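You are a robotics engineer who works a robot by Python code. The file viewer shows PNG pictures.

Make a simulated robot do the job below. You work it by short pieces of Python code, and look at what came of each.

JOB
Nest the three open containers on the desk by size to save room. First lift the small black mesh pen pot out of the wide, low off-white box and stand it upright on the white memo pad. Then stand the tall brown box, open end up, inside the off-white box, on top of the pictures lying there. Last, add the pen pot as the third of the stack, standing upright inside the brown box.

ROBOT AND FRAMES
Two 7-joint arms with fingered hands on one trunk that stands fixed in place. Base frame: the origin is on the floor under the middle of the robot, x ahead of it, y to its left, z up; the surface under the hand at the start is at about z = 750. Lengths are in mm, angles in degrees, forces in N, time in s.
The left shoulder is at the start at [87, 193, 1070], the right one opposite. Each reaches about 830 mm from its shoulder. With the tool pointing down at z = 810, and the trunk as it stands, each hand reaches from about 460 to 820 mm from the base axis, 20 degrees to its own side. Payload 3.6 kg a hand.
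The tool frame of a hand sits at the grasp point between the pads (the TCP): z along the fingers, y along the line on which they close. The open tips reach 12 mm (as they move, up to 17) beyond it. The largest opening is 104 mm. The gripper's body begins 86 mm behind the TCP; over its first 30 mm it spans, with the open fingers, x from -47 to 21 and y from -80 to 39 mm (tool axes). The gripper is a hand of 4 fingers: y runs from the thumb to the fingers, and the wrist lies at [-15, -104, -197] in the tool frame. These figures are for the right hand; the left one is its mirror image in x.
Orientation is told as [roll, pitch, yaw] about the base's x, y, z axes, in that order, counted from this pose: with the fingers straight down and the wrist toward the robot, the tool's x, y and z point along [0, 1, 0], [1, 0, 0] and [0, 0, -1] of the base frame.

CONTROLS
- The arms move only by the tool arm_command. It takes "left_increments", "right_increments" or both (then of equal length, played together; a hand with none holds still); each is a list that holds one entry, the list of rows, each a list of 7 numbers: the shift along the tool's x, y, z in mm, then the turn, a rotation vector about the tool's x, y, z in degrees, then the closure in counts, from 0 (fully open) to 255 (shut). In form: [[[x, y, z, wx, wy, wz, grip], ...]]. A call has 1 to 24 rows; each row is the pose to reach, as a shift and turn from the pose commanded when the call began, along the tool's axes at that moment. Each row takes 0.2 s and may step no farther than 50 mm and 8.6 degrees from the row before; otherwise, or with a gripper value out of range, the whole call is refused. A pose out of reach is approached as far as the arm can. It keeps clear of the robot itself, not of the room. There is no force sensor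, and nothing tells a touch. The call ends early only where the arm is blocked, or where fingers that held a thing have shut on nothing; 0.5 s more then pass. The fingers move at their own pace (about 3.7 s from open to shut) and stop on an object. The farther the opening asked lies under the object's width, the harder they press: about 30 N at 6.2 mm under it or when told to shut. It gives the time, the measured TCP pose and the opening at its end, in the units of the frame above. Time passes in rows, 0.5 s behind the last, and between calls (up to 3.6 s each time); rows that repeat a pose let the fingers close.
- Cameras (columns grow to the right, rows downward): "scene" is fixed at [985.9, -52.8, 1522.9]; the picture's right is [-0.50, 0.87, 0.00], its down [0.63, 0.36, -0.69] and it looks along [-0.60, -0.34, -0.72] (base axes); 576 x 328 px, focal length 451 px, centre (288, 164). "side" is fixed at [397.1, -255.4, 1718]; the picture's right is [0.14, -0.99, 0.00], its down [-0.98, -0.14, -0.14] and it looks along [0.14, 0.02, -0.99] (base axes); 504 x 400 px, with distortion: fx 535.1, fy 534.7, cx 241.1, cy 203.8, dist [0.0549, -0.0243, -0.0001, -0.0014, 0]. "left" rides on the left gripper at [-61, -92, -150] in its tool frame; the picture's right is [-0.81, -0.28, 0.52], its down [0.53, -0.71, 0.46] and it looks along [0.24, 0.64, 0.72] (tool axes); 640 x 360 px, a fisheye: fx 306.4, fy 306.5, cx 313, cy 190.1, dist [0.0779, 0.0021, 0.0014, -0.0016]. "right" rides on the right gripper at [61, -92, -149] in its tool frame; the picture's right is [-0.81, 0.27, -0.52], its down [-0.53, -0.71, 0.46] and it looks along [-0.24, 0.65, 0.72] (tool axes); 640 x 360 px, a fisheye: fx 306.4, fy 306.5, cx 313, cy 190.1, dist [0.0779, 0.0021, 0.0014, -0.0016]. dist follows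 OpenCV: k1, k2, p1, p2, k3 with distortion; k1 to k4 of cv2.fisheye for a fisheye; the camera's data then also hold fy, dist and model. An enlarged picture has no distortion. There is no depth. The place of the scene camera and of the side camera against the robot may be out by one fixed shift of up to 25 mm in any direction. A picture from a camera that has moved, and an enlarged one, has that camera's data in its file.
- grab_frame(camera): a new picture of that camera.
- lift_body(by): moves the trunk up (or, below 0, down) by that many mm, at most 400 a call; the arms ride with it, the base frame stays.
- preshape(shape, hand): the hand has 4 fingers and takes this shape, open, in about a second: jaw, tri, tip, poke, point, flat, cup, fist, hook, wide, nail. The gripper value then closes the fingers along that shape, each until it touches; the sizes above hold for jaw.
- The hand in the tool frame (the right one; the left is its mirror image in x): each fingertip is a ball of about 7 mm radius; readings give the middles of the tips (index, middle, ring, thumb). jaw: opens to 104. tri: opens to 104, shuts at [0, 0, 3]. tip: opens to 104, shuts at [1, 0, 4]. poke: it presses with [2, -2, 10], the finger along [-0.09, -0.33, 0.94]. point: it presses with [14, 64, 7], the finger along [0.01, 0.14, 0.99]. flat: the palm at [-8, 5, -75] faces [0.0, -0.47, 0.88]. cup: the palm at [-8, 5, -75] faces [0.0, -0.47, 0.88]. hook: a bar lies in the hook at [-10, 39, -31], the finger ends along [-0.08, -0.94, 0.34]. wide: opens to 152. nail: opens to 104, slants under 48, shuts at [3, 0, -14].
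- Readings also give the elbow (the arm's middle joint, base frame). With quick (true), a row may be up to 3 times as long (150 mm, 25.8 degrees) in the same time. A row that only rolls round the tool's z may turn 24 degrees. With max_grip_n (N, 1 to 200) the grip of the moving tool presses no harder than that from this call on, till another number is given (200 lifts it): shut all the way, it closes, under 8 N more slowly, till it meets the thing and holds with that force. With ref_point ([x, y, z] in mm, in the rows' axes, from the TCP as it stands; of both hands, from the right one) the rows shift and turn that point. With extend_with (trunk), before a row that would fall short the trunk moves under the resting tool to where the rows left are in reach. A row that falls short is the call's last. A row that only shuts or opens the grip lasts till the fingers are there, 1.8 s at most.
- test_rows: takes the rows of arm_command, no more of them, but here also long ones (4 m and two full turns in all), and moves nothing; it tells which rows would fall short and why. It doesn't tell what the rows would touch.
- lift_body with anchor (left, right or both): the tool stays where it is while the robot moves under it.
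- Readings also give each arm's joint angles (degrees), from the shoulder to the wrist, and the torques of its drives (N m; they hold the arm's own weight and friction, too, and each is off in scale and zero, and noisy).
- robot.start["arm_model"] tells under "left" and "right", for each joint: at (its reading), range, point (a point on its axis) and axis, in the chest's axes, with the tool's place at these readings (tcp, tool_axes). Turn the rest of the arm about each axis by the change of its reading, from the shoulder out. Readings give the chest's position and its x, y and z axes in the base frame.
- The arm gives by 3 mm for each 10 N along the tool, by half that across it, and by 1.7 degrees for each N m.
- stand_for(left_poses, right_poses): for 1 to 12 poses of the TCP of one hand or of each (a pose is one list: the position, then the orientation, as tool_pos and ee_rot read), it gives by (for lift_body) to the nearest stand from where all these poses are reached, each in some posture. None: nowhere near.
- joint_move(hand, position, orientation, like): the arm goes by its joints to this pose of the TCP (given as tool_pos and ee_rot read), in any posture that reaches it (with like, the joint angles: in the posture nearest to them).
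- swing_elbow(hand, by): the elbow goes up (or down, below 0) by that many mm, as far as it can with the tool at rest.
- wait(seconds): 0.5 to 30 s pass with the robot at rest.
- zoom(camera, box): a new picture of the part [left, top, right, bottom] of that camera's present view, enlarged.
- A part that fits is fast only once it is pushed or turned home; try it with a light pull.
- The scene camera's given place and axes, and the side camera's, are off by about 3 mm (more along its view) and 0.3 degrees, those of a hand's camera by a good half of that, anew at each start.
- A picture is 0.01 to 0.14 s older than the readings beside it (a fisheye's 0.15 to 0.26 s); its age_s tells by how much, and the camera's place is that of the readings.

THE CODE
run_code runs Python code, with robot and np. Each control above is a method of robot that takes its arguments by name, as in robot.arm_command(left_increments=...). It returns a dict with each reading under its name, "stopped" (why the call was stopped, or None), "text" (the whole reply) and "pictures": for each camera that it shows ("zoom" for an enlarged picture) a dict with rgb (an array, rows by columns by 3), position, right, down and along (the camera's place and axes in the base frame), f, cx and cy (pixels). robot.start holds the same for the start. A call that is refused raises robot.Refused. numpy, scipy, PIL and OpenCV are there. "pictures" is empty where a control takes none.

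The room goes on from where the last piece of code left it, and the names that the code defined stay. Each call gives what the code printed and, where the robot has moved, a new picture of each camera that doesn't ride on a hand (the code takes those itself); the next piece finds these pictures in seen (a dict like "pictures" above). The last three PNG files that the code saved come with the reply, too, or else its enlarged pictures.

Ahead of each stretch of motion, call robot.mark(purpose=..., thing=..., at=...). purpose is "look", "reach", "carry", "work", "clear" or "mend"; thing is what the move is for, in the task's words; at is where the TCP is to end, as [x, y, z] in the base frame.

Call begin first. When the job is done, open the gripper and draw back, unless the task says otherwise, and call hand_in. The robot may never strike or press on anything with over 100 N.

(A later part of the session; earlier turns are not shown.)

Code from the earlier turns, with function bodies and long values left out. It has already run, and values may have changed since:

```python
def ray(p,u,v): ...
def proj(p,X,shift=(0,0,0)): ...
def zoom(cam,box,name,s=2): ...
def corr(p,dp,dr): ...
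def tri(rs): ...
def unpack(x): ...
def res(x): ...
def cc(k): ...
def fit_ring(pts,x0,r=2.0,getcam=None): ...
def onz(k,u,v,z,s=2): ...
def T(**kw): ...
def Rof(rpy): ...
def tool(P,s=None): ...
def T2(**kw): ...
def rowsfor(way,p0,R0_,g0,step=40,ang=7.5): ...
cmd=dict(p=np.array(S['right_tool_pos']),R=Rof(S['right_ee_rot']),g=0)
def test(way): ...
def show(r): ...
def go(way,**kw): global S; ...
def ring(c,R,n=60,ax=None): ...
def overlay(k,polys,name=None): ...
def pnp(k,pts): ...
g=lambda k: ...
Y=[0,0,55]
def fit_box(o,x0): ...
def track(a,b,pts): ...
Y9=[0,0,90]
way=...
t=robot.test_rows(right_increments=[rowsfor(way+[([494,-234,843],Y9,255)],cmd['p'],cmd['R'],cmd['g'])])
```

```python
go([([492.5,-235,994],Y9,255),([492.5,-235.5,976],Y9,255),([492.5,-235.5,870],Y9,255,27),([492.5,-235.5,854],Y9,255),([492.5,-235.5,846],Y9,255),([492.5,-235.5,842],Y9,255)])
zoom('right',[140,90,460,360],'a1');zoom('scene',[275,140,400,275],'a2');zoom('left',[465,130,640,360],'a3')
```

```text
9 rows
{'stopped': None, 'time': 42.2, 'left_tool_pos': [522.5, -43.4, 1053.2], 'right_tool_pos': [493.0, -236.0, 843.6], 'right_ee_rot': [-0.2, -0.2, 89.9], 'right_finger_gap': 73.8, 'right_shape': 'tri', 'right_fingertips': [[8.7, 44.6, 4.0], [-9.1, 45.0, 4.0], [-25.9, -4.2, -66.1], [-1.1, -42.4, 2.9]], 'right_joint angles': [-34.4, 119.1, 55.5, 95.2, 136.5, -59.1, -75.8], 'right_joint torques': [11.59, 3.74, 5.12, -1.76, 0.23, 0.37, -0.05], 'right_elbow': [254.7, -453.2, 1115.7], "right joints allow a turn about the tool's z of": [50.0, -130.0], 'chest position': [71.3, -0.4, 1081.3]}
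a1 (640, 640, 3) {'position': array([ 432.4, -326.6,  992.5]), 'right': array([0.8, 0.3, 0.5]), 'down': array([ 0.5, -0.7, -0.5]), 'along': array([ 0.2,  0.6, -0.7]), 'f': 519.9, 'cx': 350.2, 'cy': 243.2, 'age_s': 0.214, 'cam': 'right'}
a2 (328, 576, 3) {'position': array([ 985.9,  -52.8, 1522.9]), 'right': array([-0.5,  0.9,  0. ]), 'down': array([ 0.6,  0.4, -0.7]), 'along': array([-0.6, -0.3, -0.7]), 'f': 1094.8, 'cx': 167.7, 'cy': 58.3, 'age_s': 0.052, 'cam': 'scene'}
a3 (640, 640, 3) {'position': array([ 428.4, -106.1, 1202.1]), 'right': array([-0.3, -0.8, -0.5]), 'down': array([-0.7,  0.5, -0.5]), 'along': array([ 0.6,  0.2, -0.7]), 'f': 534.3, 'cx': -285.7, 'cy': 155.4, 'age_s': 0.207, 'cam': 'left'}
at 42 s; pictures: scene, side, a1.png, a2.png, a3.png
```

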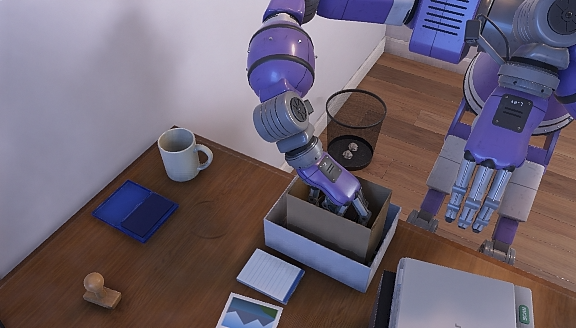

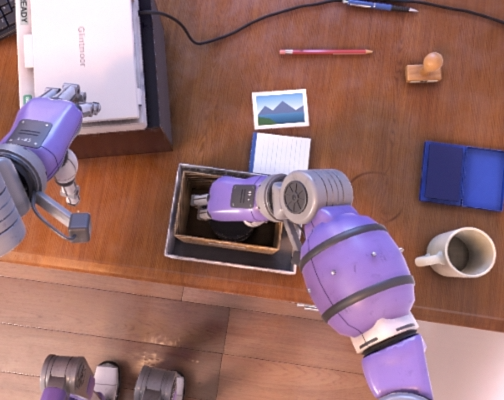

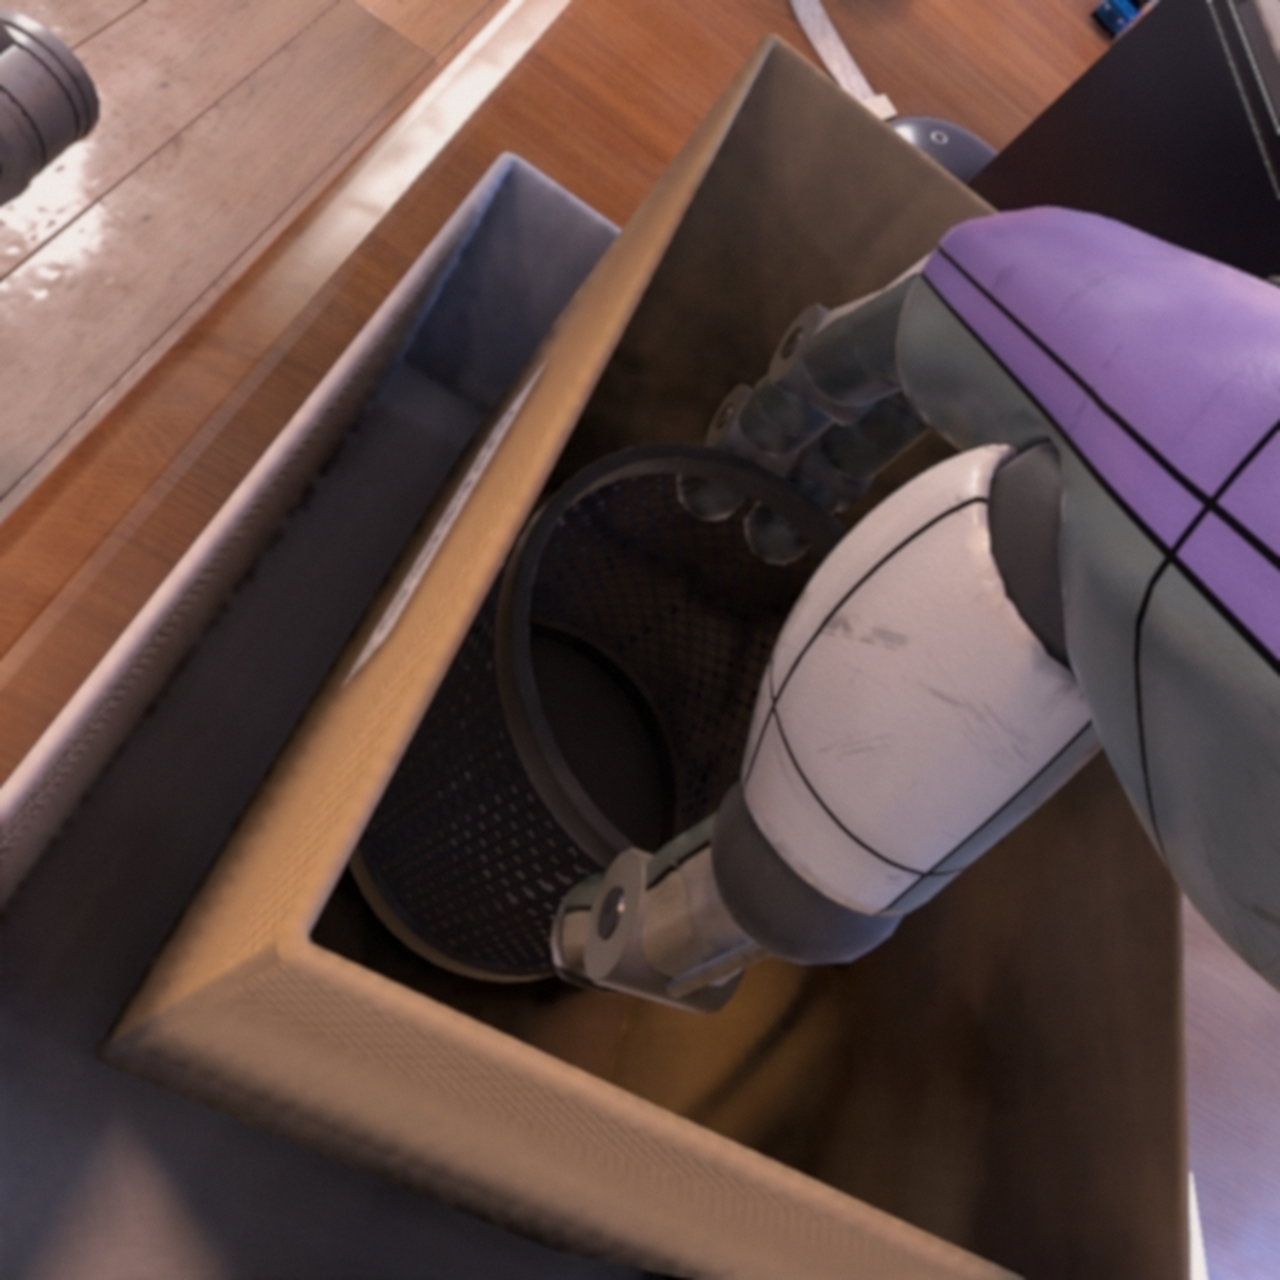

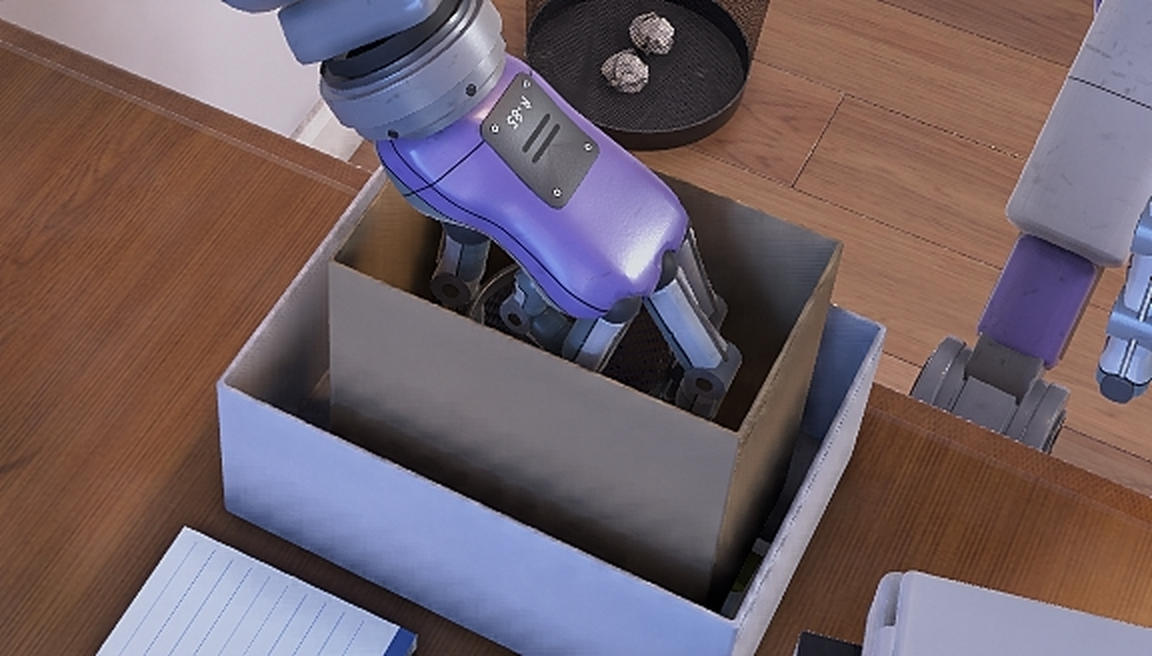

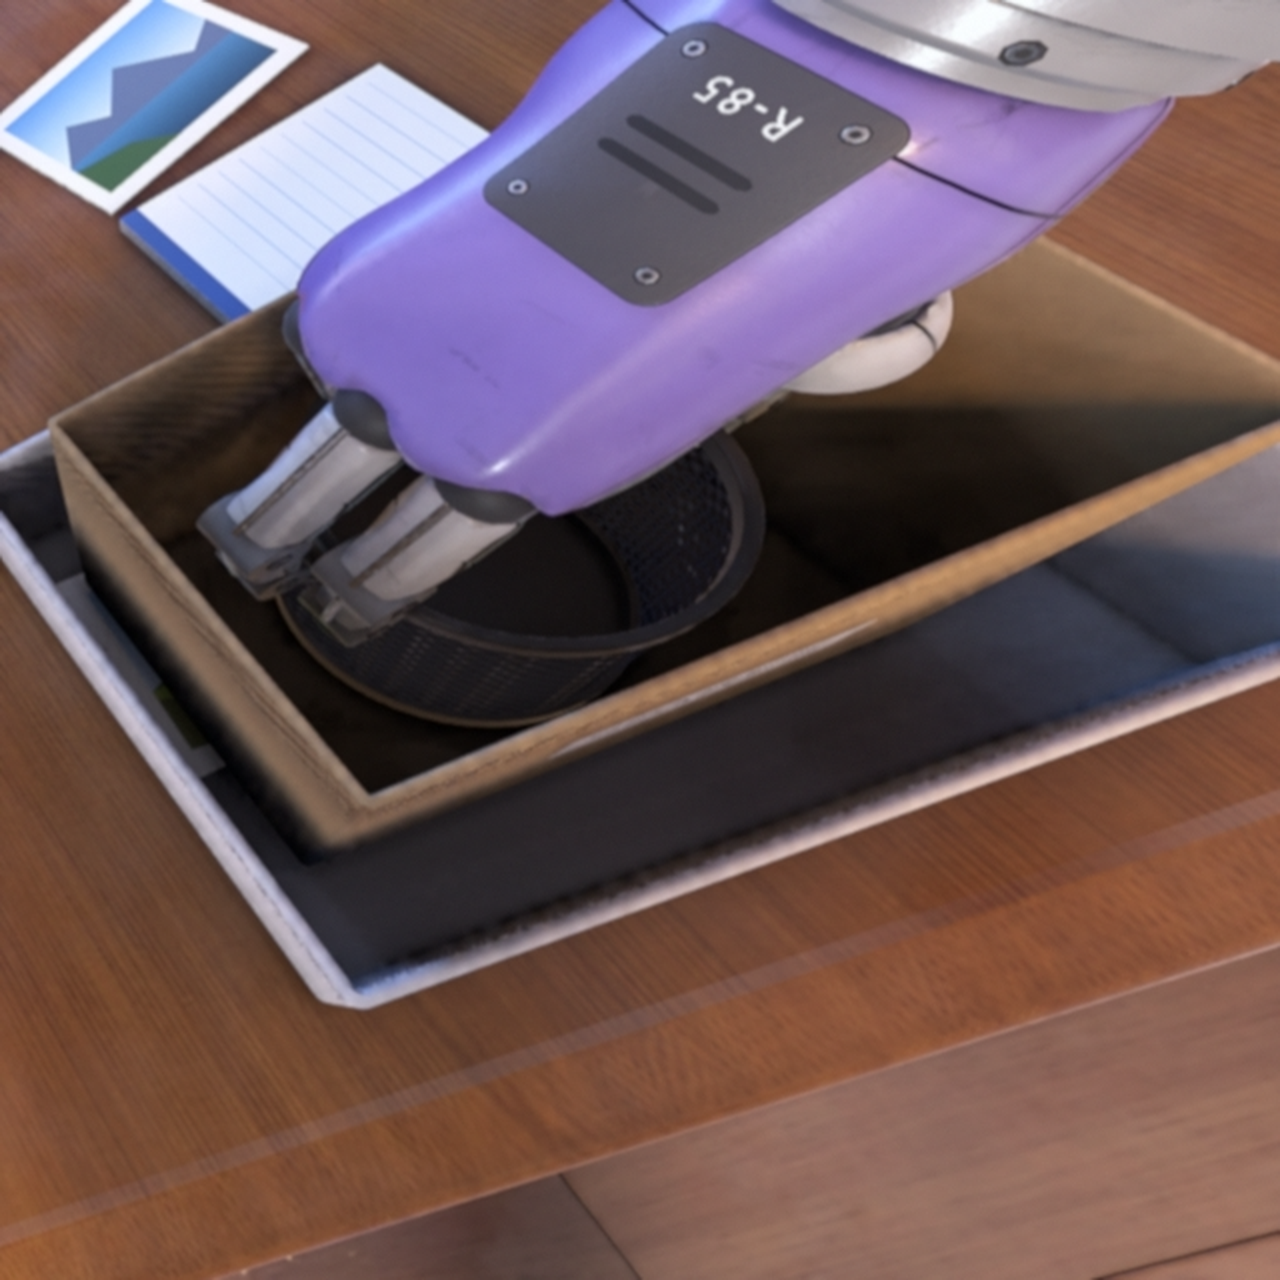

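```python
robot.mark(purpose='clear',thing='small black mesh pen pot',at=[470,-350,1020])
go([([492.5,-235.5,842],Y9,20),([492.5,-235.5,853],Y9,20),([492.5,-235.5,875],Y9,20),([492.5,-235.5,940],Y9,20,33),([490,-246,972],[0,0,87],0),([483,-280,1000],[0,0,79],0),([470,-350,1020],[0,0,65],0)])
zoom('side',[155,150,315,285],'a1');zoom('scene',[255,140,410,300],'a2');zoom('left',[445,120,640,360],'a3')
```

```text
10 rows
{'stopped': None, 'time': 45.7, 'left_tool_pos': [522.8, -43.5, 1053.0], 'right_tool_pos': [469.7, -354.4, 1020.2], 'right_ee_rot': [0.2, -0.1, 65.0], 'right_finger_gap': 103.7, 'right_shape': 'tri', 'right_fingertips': [[9.3, 57.7, 3.4], [-8.0, 58.2, 4.0], [-24.6, -7.7, -55.5], [1.5, -58.6, 2.2]], 'right_joint angles': [-5.3, 104.3, 56.1, 90.7, 130.4, -81.5, -50.4], 'right_joint torques': [10.0, 9.35, 6.16, -2.01, 0.34, 0.5, 0.05], 'right_elbow': [162.0, -487.8, 1136.4], "right joints allow a turn about the tool's z of": [220.0, -100.0], 'chest position': [71.5, -0.5, 1081.3]}
a1 (396, 504, 3) {'position': array([ 397.1, -255.4, 1718. ]), 'right': array([ 0.1, -1. ,  0. ]), 'down': array([-1. , -0.1, -0.1]), 'along': array([ 0.1,  0. , -1. ]), 'f': 1568.9, 'cx': 269.6, 'cy': 157.6, 'age_s': 0.051, 'cam': 'side'}
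a2 (328, 576, 3) {'position': array([ 985.9,  -52.8, 1522.9]), 'right': array([-0.5,  0.9,  0. ]), 'down': array([ 0.6,  0.4, -0.7]), 'along': array([-0.6, -0.3, -0.7]), 'f': 923.7, 'cx': 196.8, 'cy': 49.2, 'age_s': 0.034, 'cam': 'scene'}
a3 (640, 640, 3) {'position': array([ 428.8, -106.2, 1201.9]), 'right': array([-0.3, -0.8, -0.5]), 'down': array([-0.7,  0.5, -0.5]), 'along': array([ 0.6,  0.2, -0.7]), 'f': 501.4, 'cx': -228.6, 'cy': 177.8, 'age_s': 0.222, 'cam': 'left'}
at 46 s; pictures: scene, side, a1.png, a2.png, a3.png
```

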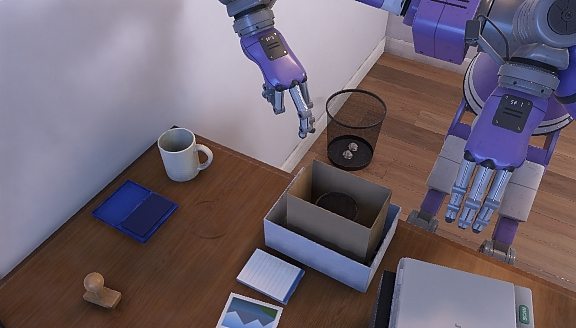

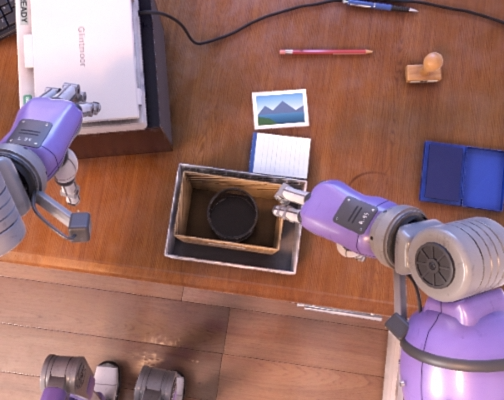

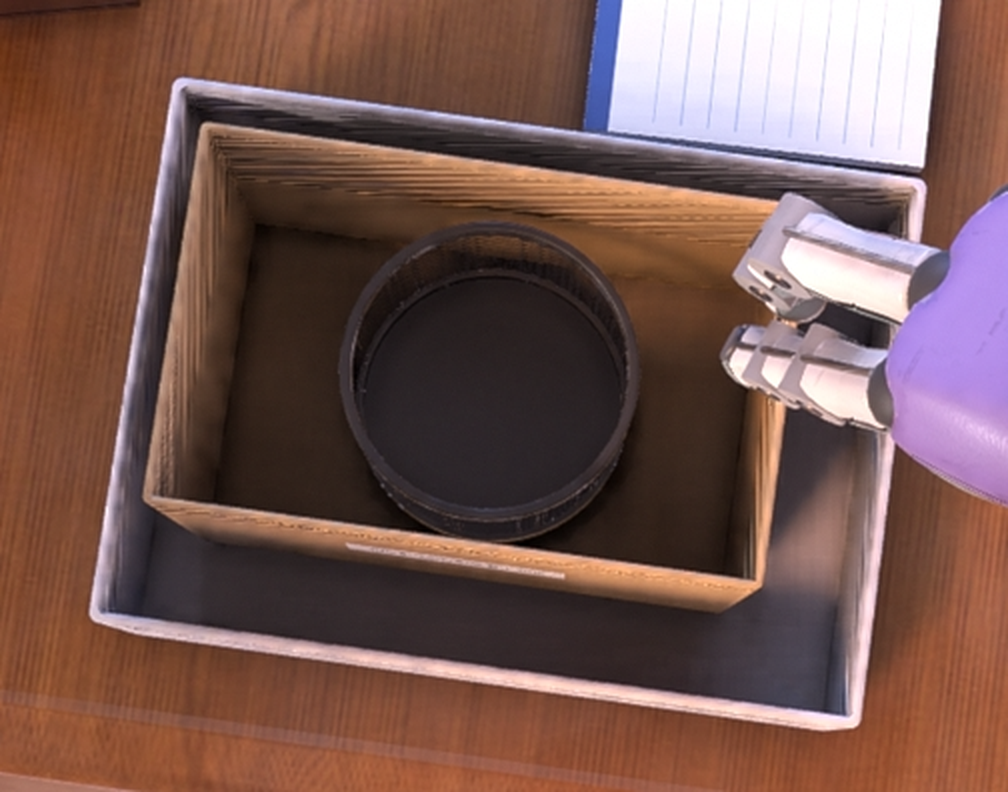

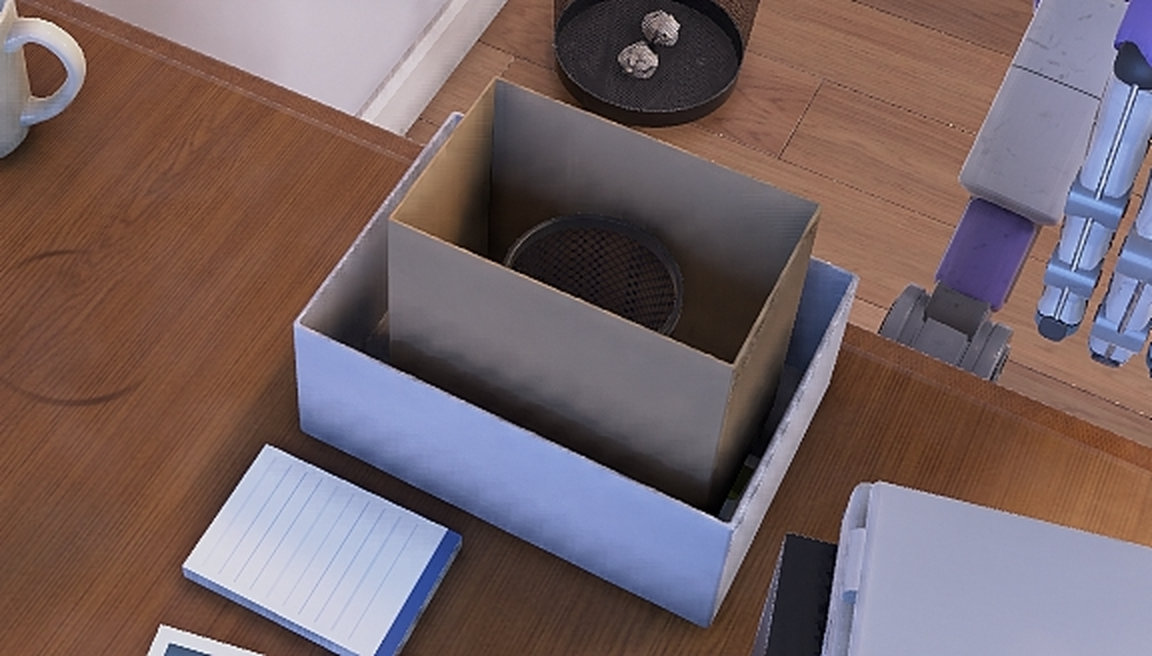

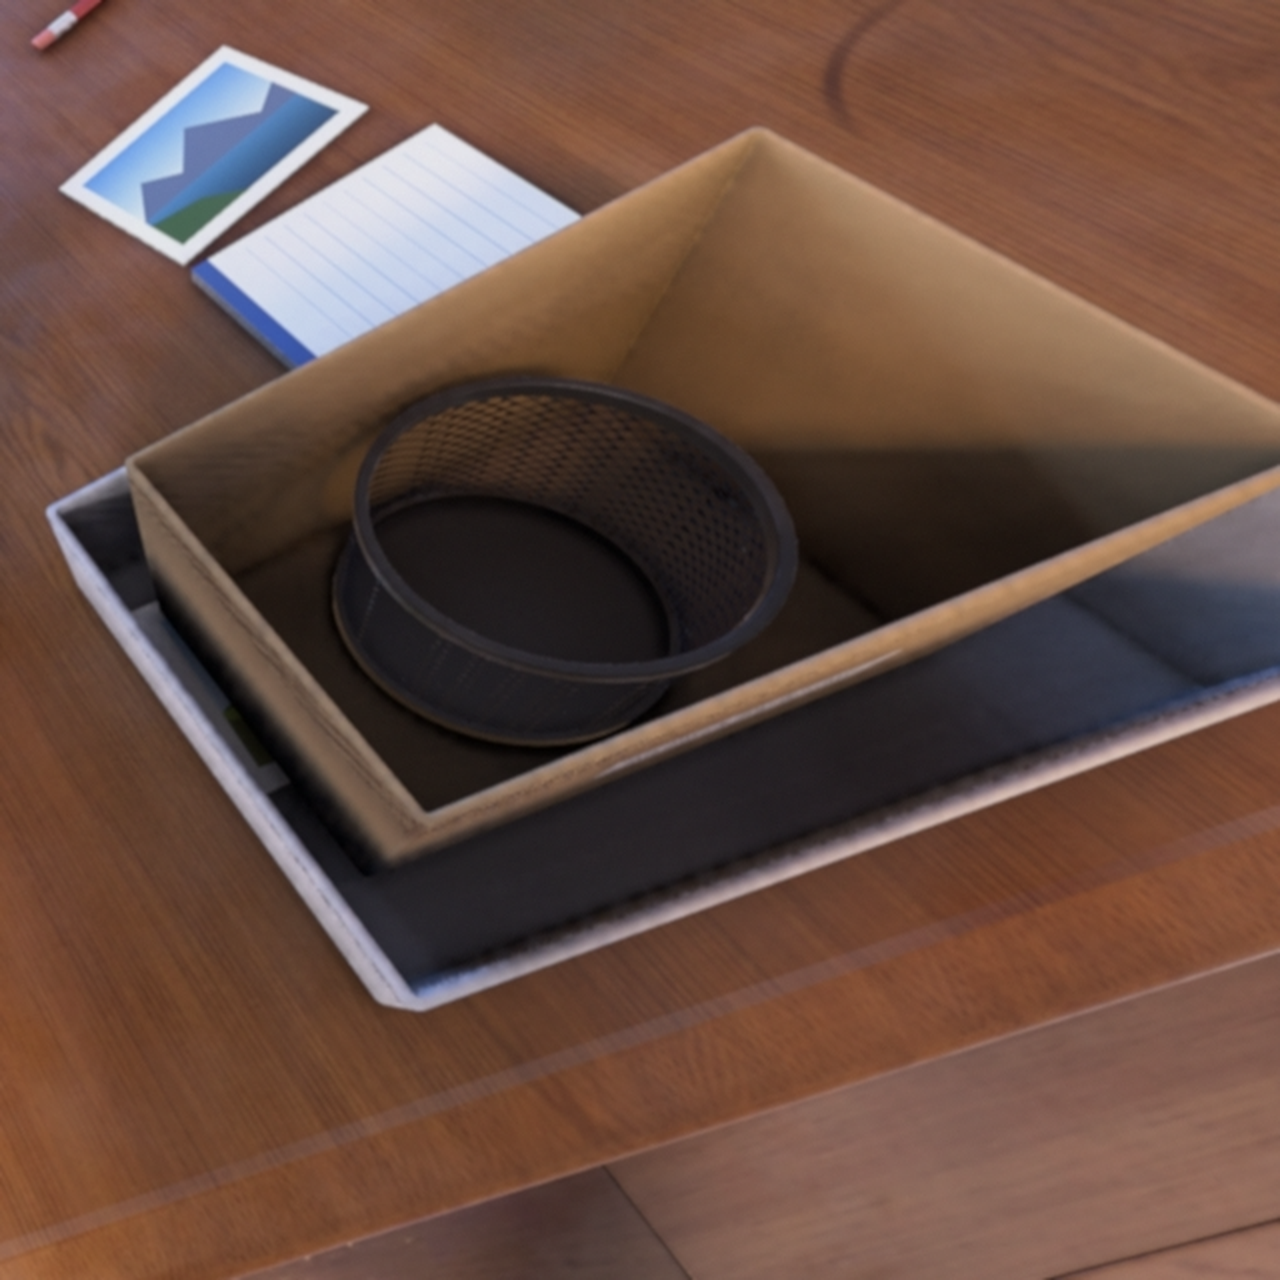

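Request:
hand_in()

```text
Handed in.
```

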